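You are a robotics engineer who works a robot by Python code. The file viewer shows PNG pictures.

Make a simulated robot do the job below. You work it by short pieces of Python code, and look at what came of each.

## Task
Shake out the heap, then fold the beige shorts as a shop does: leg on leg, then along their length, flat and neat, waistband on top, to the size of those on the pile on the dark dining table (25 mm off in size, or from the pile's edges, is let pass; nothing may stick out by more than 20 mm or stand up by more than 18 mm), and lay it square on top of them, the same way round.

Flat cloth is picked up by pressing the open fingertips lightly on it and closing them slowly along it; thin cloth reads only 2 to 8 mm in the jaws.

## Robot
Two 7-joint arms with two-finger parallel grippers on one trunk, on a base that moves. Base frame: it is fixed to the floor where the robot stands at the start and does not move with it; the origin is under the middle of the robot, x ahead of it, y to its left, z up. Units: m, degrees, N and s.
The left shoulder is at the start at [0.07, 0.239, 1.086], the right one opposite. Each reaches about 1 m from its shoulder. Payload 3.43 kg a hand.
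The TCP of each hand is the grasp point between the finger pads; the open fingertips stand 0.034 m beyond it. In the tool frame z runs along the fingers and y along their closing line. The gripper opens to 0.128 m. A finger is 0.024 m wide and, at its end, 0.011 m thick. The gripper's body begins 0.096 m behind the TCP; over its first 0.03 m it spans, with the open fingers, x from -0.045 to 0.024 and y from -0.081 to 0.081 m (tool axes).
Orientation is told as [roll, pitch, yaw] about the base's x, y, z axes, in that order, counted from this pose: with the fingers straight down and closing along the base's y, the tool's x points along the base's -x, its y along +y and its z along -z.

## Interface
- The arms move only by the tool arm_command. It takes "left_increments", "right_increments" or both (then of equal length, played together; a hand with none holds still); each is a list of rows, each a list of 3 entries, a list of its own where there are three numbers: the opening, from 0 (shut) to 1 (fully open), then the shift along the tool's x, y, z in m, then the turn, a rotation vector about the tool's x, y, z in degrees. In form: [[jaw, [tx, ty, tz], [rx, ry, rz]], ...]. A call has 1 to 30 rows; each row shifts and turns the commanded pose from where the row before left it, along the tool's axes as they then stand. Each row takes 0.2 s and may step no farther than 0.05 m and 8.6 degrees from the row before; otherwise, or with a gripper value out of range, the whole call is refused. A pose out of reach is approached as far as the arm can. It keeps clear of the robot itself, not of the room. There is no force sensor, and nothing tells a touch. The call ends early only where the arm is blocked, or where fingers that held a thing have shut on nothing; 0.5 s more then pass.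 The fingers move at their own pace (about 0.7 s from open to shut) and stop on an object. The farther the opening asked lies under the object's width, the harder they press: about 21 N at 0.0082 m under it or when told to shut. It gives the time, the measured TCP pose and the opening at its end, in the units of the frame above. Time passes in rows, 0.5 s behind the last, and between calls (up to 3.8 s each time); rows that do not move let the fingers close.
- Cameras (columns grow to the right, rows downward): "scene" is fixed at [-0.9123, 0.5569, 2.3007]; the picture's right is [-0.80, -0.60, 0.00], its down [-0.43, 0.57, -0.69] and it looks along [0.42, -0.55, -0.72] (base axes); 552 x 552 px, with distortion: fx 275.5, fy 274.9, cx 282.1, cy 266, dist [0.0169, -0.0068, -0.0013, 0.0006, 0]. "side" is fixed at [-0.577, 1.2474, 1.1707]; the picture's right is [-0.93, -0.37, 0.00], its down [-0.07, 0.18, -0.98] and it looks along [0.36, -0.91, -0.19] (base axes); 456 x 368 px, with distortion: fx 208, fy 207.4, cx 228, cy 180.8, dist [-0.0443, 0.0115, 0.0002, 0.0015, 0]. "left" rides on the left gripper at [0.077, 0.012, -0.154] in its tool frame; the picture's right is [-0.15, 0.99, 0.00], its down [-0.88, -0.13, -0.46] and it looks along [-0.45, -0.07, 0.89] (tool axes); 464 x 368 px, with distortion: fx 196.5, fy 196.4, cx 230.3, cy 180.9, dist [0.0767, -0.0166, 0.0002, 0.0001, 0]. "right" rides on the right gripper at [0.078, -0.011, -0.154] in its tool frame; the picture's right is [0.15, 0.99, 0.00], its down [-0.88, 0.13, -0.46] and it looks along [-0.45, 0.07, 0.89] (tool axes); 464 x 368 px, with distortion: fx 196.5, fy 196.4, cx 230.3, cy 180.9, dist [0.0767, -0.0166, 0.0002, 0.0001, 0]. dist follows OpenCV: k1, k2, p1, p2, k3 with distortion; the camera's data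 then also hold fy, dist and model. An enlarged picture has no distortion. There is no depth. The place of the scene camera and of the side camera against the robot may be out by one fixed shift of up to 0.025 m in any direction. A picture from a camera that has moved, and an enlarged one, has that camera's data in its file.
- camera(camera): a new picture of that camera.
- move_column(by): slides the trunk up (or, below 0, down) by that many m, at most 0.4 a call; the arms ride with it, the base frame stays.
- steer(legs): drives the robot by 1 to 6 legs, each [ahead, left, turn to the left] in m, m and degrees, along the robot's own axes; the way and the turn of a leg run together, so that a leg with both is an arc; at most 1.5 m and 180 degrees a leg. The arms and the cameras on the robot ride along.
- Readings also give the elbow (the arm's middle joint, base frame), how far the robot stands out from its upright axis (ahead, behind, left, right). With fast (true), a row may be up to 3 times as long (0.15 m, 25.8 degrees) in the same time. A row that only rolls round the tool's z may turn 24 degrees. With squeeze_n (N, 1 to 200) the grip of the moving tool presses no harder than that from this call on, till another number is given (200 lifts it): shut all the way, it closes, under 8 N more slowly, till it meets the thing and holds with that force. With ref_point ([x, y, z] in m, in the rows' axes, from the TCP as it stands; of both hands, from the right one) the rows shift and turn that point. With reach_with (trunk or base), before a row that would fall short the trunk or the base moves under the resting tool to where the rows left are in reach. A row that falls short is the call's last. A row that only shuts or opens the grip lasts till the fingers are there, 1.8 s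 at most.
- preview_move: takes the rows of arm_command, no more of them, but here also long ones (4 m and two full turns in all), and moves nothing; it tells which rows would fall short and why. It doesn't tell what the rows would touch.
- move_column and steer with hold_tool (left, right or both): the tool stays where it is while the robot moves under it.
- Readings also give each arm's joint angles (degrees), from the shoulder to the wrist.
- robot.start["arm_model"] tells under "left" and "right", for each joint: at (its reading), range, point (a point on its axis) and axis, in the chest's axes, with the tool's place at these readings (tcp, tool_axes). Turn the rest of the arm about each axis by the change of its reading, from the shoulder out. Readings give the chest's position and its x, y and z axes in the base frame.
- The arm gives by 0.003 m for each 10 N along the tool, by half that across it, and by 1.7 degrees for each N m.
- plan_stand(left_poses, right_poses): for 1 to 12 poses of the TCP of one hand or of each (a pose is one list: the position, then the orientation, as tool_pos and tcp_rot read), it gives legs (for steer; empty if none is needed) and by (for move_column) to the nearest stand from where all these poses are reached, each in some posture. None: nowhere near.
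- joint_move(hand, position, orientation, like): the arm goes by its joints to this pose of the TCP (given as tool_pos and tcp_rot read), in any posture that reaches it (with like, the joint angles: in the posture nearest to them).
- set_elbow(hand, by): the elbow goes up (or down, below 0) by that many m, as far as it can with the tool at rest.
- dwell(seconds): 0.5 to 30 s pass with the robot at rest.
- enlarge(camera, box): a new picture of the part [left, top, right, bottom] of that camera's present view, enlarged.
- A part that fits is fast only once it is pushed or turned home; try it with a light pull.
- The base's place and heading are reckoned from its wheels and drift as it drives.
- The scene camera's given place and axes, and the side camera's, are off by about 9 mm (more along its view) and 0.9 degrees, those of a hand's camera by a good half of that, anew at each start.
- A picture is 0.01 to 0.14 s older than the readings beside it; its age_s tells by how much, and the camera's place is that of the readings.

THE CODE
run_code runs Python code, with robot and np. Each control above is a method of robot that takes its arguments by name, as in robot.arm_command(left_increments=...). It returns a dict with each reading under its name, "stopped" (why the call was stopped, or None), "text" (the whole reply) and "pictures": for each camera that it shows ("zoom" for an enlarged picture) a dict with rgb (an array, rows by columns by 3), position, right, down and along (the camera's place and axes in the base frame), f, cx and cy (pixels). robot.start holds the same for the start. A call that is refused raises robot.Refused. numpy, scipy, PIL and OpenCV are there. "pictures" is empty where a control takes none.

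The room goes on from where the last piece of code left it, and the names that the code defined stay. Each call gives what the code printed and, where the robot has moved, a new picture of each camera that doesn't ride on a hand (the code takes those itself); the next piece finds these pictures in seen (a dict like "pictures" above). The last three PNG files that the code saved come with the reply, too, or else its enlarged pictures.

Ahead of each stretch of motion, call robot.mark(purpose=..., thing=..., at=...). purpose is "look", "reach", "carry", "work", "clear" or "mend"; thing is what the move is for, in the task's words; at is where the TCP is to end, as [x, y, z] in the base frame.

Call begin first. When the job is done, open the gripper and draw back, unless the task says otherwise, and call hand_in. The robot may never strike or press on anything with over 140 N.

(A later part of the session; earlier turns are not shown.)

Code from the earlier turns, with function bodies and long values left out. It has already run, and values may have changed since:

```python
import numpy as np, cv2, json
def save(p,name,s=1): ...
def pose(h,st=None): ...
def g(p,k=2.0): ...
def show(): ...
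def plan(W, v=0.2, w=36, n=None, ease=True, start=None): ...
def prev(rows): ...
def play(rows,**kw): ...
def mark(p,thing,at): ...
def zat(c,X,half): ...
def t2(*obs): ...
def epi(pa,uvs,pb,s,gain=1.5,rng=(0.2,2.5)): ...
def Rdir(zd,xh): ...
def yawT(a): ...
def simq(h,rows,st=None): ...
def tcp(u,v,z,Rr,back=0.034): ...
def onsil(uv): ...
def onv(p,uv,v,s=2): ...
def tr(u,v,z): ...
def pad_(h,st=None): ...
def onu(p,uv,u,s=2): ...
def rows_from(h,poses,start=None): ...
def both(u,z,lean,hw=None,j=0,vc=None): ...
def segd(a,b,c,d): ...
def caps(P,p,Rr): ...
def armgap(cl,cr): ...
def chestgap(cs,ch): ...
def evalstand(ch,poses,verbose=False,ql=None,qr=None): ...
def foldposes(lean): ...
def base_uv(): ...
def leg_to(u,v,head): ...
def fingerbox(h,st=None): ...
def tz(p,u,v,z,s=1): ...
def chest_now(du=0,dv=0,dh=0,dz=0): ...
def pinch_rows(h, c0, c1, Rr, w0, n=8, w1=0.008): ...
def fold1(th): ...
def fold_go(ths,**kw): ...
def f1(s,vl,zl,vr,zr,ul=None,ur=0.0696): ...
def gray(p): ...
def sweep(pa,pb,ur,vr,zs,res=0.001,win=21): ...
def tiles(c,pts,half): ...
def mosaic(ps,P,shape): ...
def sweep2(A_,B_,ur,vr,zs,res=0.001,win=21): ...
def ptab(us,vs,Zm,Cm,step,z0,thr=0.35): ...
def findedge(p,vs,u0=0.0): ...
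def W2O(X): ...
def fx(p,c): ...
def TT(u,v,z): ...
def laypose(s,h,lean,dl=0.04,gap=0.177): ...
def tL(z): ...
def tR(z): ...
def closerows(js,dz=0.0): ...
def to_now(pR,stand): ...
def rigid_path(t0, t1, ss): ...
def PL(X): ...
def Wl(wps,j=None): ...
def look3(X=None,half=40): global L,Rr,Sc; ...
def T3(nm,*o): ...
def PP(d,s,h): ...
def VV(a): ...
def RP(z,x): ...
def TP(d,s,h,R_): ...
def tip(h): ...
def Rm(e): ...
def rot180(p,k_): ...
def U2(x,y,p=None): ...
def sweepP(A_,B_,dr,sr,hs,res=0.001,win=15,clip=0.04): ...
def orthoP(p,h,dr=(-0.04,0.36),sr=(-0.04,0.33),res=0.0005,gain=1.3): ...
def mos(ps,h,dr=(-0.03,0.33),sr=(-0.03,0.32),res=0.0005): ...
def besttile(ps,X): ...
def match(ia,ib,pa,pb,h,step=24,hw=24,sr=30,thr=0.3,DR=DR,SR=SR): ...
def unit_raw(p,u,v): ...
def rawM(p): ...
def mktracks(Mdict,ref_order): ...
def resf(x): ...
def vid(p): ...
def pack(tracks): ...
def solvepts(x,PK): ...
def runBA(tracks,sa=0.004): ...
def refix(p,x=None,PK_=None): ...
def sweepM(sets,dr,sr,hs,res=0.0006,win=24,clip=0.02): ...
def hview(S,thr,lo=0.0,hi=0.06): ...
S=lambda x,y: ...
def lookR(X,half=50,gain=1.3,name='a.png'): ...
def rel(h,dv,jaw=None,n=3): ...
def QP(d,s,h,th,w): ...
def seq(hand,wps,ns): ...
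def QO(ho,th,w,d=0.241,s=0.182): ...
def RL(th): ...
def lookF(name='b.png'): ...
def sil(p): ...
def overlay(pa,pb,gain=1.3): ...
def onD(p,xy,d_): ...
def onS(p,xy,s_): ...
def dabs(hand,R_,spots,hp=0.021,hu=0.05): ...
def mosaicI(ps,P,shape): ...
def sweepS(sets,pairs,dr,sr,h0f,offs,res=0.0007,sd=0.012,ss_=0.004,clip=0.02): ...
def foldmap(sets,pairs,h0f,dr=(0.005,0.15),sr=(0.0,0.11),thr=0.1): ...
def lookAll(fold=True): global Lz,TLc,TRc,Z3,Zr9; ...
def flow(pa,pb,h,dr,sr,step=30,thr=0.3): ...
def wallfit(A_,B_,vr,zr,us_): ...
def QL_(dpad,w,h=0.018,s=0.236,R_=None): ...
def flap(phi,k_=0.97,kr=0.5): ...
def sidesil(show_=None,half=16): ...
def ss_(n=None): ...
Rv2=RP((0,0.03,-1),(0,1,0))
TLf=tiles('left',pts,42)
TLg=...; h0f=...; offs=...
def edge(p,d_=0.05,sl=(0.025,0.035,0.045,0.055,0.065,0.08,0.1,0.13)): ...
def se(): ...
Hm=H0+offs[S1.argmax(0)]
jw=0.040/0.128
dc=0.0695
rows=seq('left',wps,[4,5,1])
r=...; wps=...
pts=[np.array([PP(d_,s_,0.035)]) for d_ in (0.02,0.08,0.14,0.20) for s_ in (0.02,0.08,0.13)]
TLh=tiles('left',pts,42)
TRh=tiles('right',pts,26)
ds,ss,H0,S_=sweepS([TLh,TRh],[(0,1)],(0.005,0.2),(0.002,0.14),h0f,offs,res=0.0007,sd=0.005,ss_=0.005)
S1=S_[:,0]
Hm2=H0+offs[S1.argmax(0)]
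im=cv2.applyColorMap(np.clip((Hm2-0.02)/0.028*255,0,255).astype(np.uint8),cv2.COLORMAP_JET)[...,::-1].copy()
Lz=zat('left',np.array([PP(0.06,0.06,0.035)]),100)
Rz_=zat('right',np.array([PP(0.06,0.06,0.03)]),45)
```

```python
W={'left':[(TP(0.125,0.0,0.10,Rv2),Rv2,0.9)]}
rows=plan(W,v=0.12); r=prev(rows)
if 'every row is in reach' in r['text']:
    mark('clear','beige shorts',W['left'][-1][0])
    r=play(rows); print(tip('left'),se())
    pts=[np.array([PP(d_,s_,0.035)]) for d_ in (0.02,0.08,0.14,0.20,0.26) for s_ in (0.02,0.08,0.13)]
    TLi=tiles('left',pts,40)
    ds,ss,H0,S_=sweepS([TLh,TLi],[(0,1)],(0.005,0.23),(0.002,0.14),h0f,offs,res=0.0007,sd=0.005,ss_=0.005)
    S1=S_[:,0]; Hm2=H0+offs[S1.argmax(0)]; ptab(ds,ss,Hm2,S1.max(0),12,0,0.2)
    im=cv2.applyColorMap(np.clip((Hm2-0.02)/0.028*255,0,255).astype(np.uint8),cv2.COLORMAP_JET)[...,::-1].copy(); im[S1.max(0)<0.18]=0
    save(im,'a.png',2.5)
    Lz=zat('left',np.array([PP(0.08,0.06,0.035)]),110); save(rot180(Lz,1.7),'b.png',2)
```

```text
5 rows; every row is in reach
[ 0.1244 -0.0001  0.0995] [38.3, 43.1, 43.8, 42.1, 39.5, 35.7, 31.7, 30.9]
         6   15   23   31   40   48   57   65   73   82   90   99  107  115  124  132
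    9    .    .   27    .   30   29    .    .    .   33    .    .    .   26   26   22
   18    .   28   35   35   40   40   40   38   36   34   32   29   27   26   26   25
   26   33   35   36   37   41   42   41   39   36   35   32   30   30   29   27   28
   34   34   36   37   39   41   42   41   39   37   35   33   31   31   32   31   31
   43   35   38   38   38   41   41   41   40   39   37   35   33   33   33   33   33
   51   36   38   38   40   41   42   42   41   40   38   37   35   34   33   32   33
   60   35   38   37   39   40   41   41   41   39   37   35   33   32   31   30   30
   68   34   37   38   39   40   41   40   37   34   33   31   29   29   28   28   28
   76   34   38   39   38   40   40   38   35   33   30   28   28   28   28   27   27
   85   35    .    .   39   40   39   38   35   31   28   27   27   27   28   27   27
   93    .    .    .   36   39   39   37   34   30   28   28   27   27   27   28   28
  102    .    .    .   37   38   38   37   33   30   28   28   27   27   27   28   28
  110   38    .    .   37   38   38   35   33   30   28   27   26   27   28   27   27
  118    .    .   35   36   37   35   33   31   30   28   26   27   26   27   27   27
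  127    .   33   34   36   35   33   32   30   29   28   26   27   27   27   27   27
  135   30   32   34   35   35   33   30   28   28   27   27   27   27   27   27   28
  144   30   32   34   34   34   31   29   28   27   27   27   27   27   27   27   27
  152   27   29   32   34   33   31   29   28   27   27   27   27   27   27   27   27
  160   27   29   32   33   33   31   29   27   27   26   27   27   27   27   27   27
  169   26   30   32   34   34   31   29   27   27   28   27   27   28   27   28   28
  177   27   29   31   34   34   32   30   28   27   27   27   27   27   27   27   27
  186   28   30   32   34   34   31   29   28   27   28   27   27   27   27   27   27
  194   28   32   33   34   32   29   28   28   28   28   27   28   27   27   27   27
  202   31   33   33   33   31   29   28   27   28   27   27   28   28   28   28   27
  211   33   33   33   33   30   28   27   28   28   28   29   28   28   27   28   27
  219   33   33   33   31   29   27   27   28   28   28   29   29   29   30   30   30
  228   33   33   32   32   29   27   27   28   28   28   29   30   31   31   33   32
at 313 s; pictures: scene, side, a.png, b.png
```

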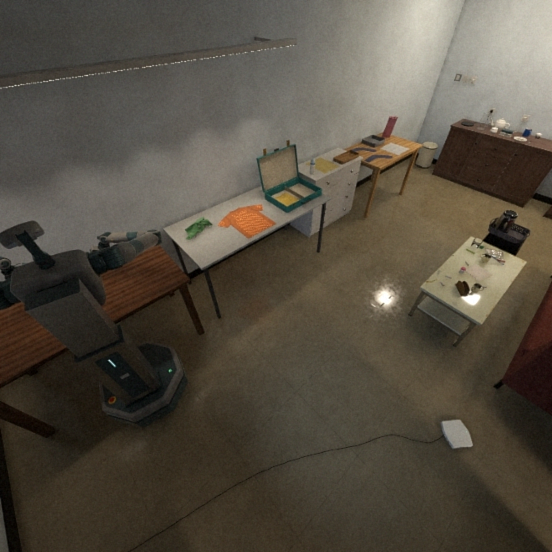

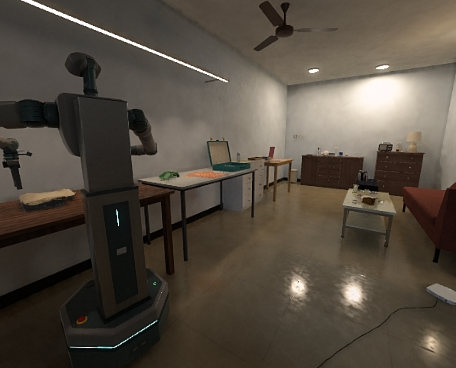

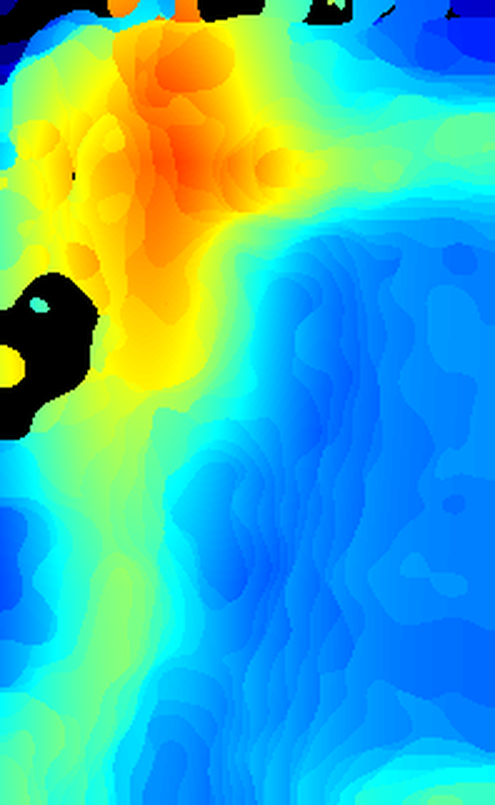

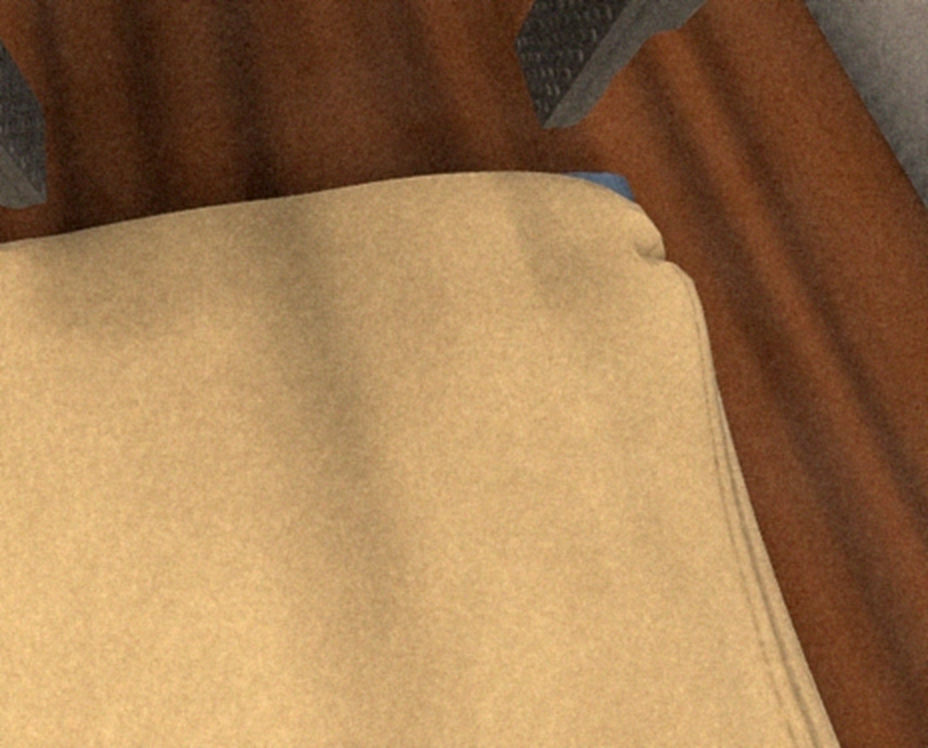

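```python
Rl_=pose('left')[1]; Rr__=pose('right')[1]
W={'left':[(TP(0.19,-0.05,0.24,Rl_),Rl_,1.0)],'right':[(TP(0.19,0.42,0.24,Rr__),Rr__,1.0)]}
rows=plan(W,v=0.16); r=prev(rows)
if 'every row is in reach' in r['text']:
    mark('clear','beige shorts',W['left'][-1][0])
    r=play(rows); show(); print(tip('left'),tip('right'),r['stopped'],se())
    Lz=zat('left',np.array([PP(0.15,0.14,0.025)]),130); Rz_=zat('right',np.array([PP(0.15,0.14,0.025)]),110)
    save(np.hstack([orthoP(Lz,0.025,gain=1.4),orthoP(Rz_,0.025,gain=1.3)]),'a.png')
    save(g(Rz_,1.3),'b.png',2)
    save(g(zat('side',np.array([PP(0.15,0.14,0.02)]),40),1.6),'c.png',2)
```

```text
7 rows; every row is in reach
left uvz [0.4348 0.8943 1.0575] xyz [1.0571, 0.6455, 1.0575] [-0.1, 1.5, 71.5] w 0.1268 q [97.2, 70.2, -97.9, 120.4, -87.9, 86.4, -34.7]
right uvz [0.3699 0.408  1.0504] xyz [0.8949, 0.1825, 1.0504] [-37.0, 5.4, 157.2] w 0.1278 q [68.8, 48.8, -70.6, 120.7, -90.4, 63.5, 64.3]
t 315.1 base [0.4513, 0.4851, -23.7] chest [0.4551, 0.486, 1.2896] stopped None
[ 0.1892 -0.0496  0.2405] [0.1898 0.4198 0.2404] None [38.3, 43.0, 43.8, 42.1, 39.5, 35.7, 31.7, 30.9]
at 315 s; pictures: scene, side, a.png, b.png, c.png
```

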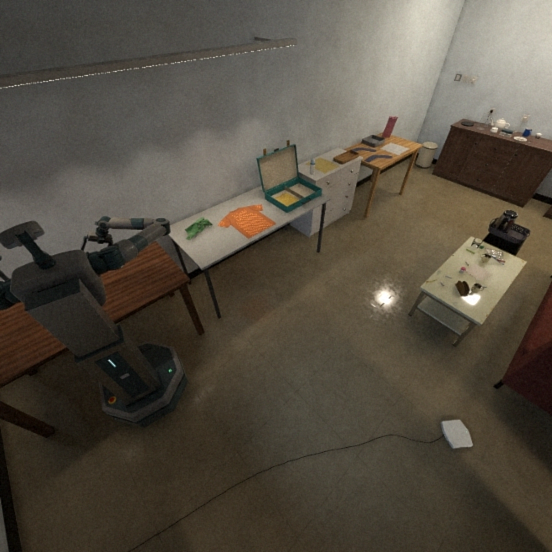

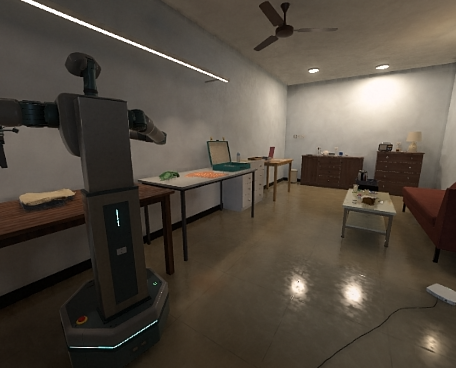

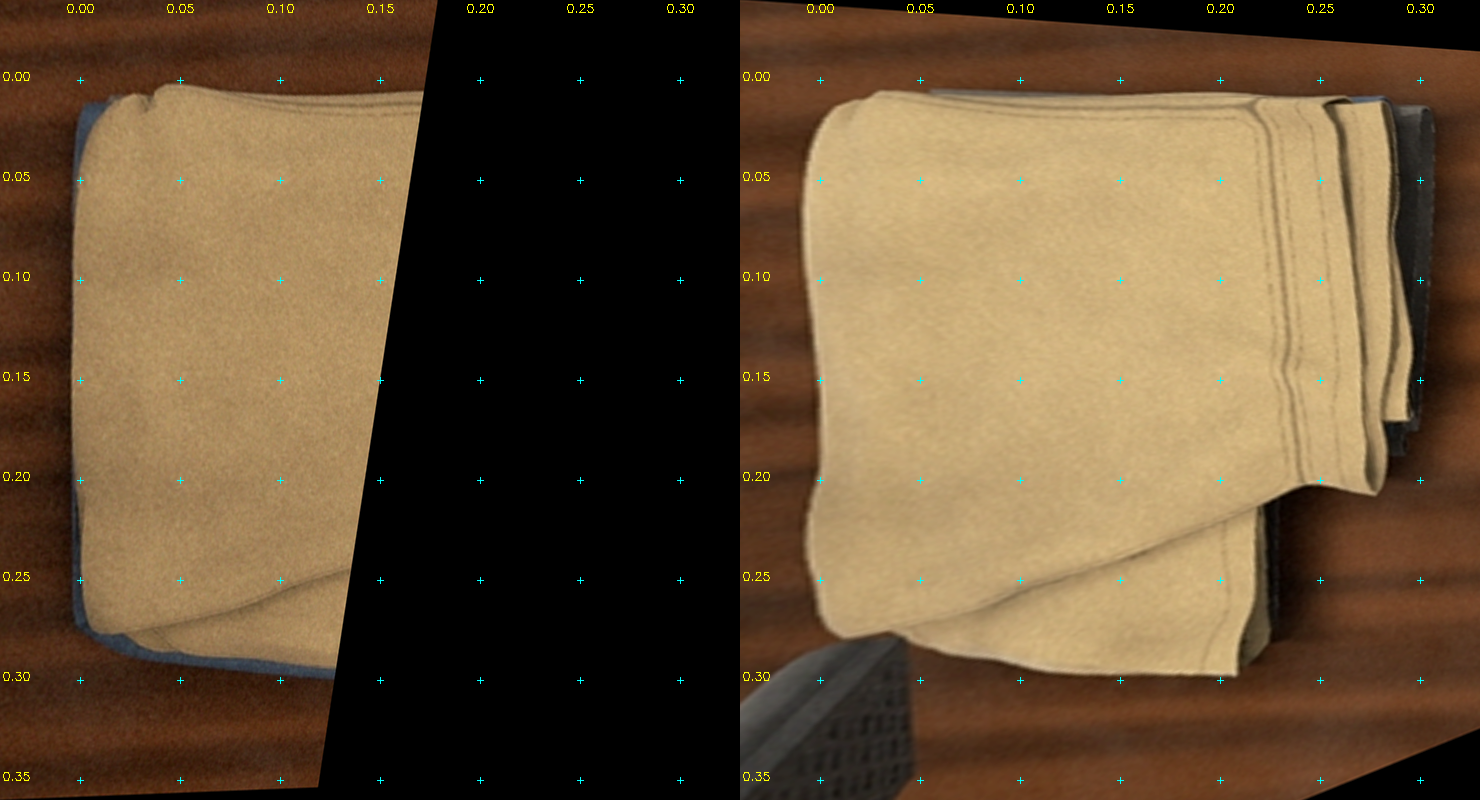

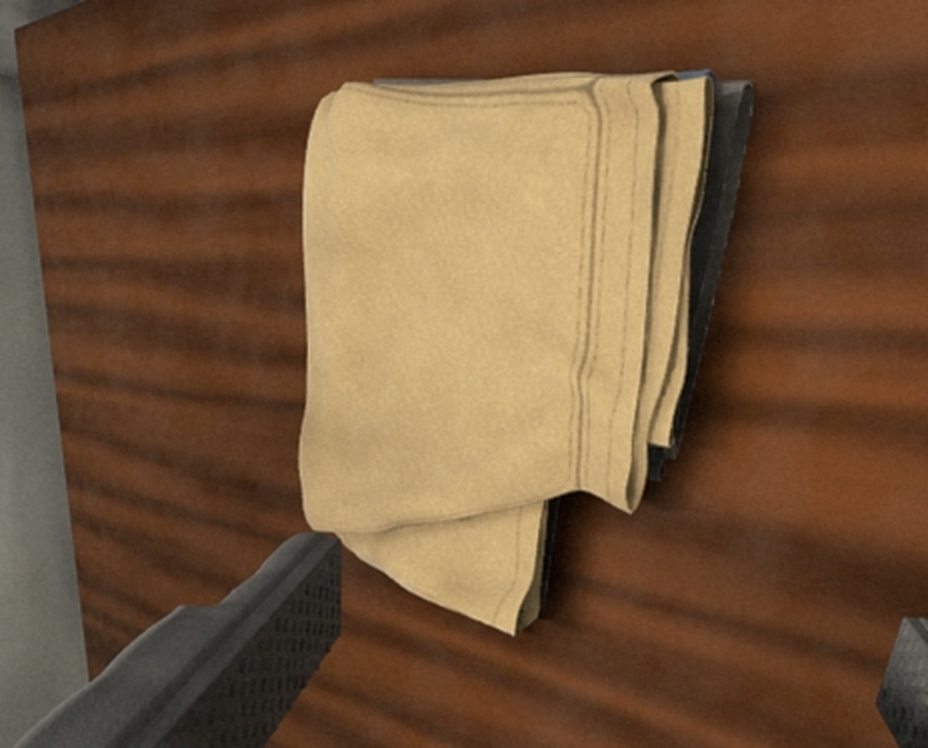

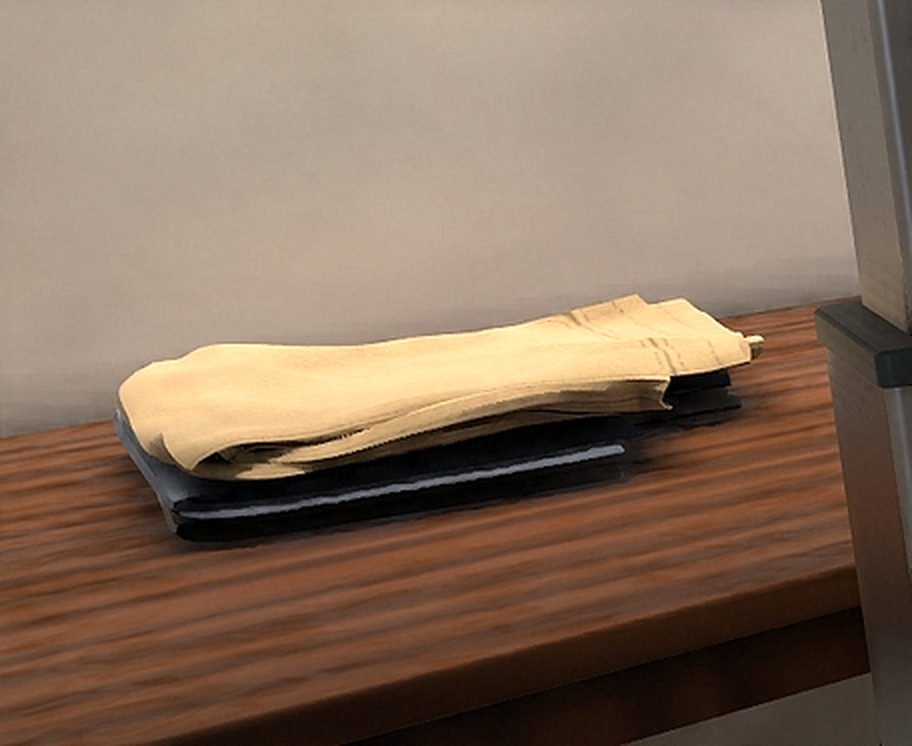

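```python
Z1=zat('right',np.array([PP(0.18,0.27,0.02)]),40); save(g(Z1,1.5),'a.png',2)
Z2=zat('side',np.array([PP(0.18,0.26,0.02)]),14); save(g(Z2,1.8),'b.png',2)
Z3=zat('right',np.array([PP(0.09,0.27,0.02)]),65); save(orthoP(Z3,0.02,dr=(-0.02,0.24),sr=(0.18,0.33),res=0.0003,gain=1.5),'c.png')
print(PL(Z3['position']))
```

```text
[0.132  0.5241 0.4023]
at 315 s; pictures: a.png, b.png, c.png
```

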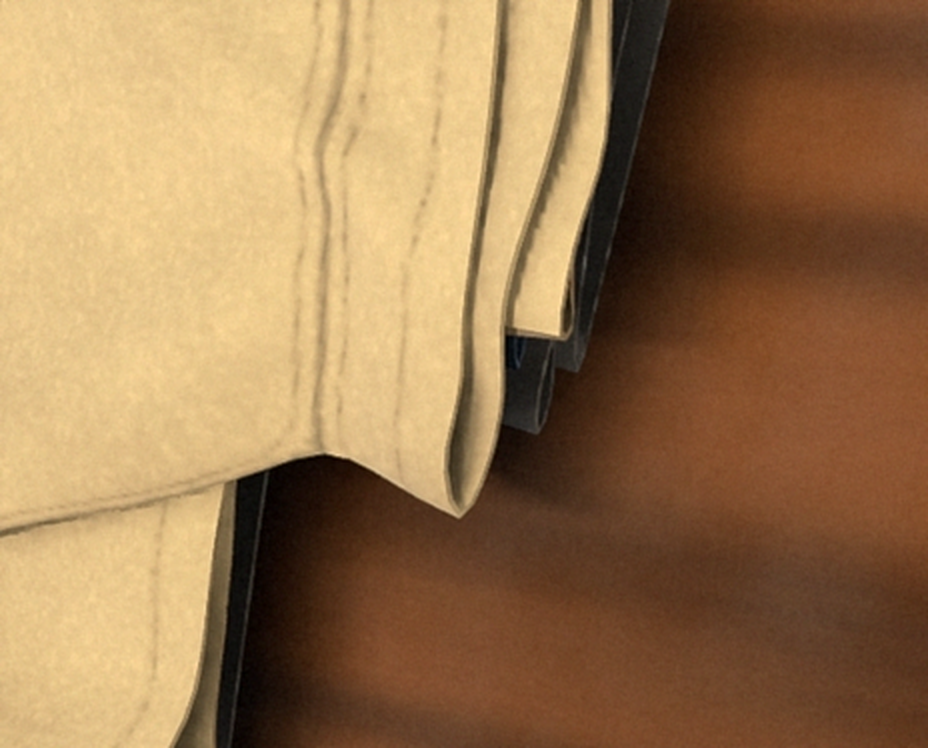

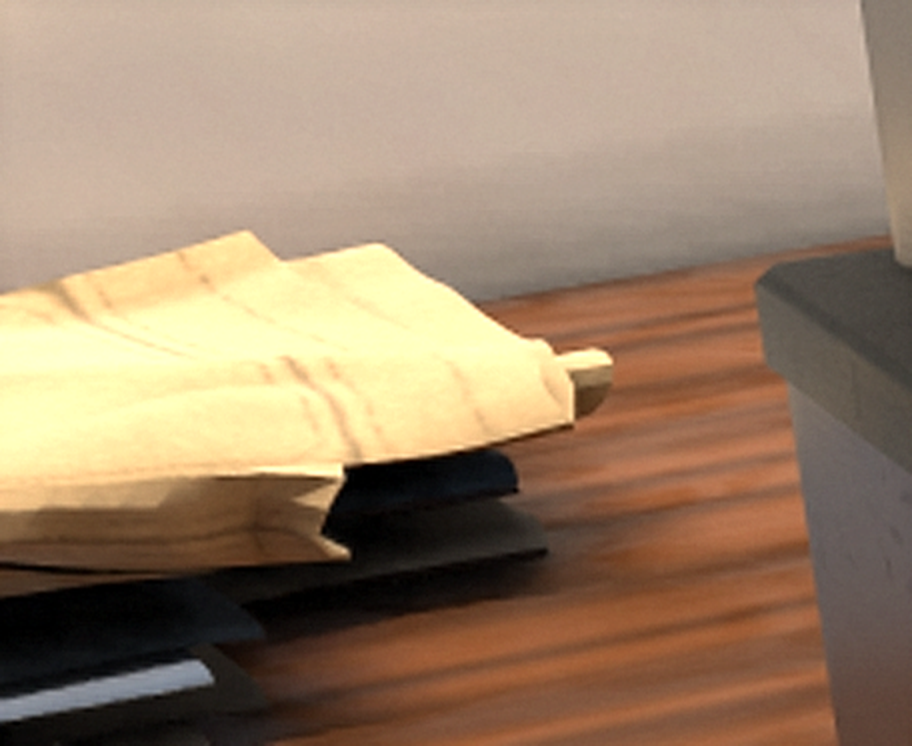

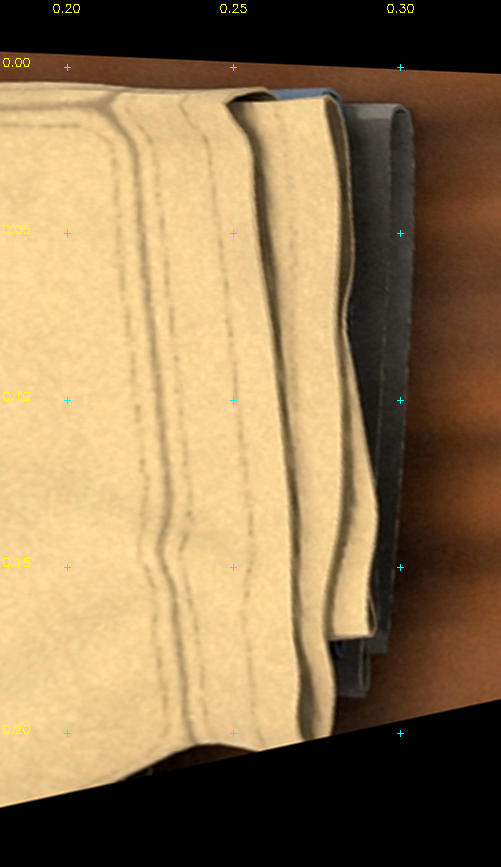

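Request:
hand_in()

```text
Handed in.
```

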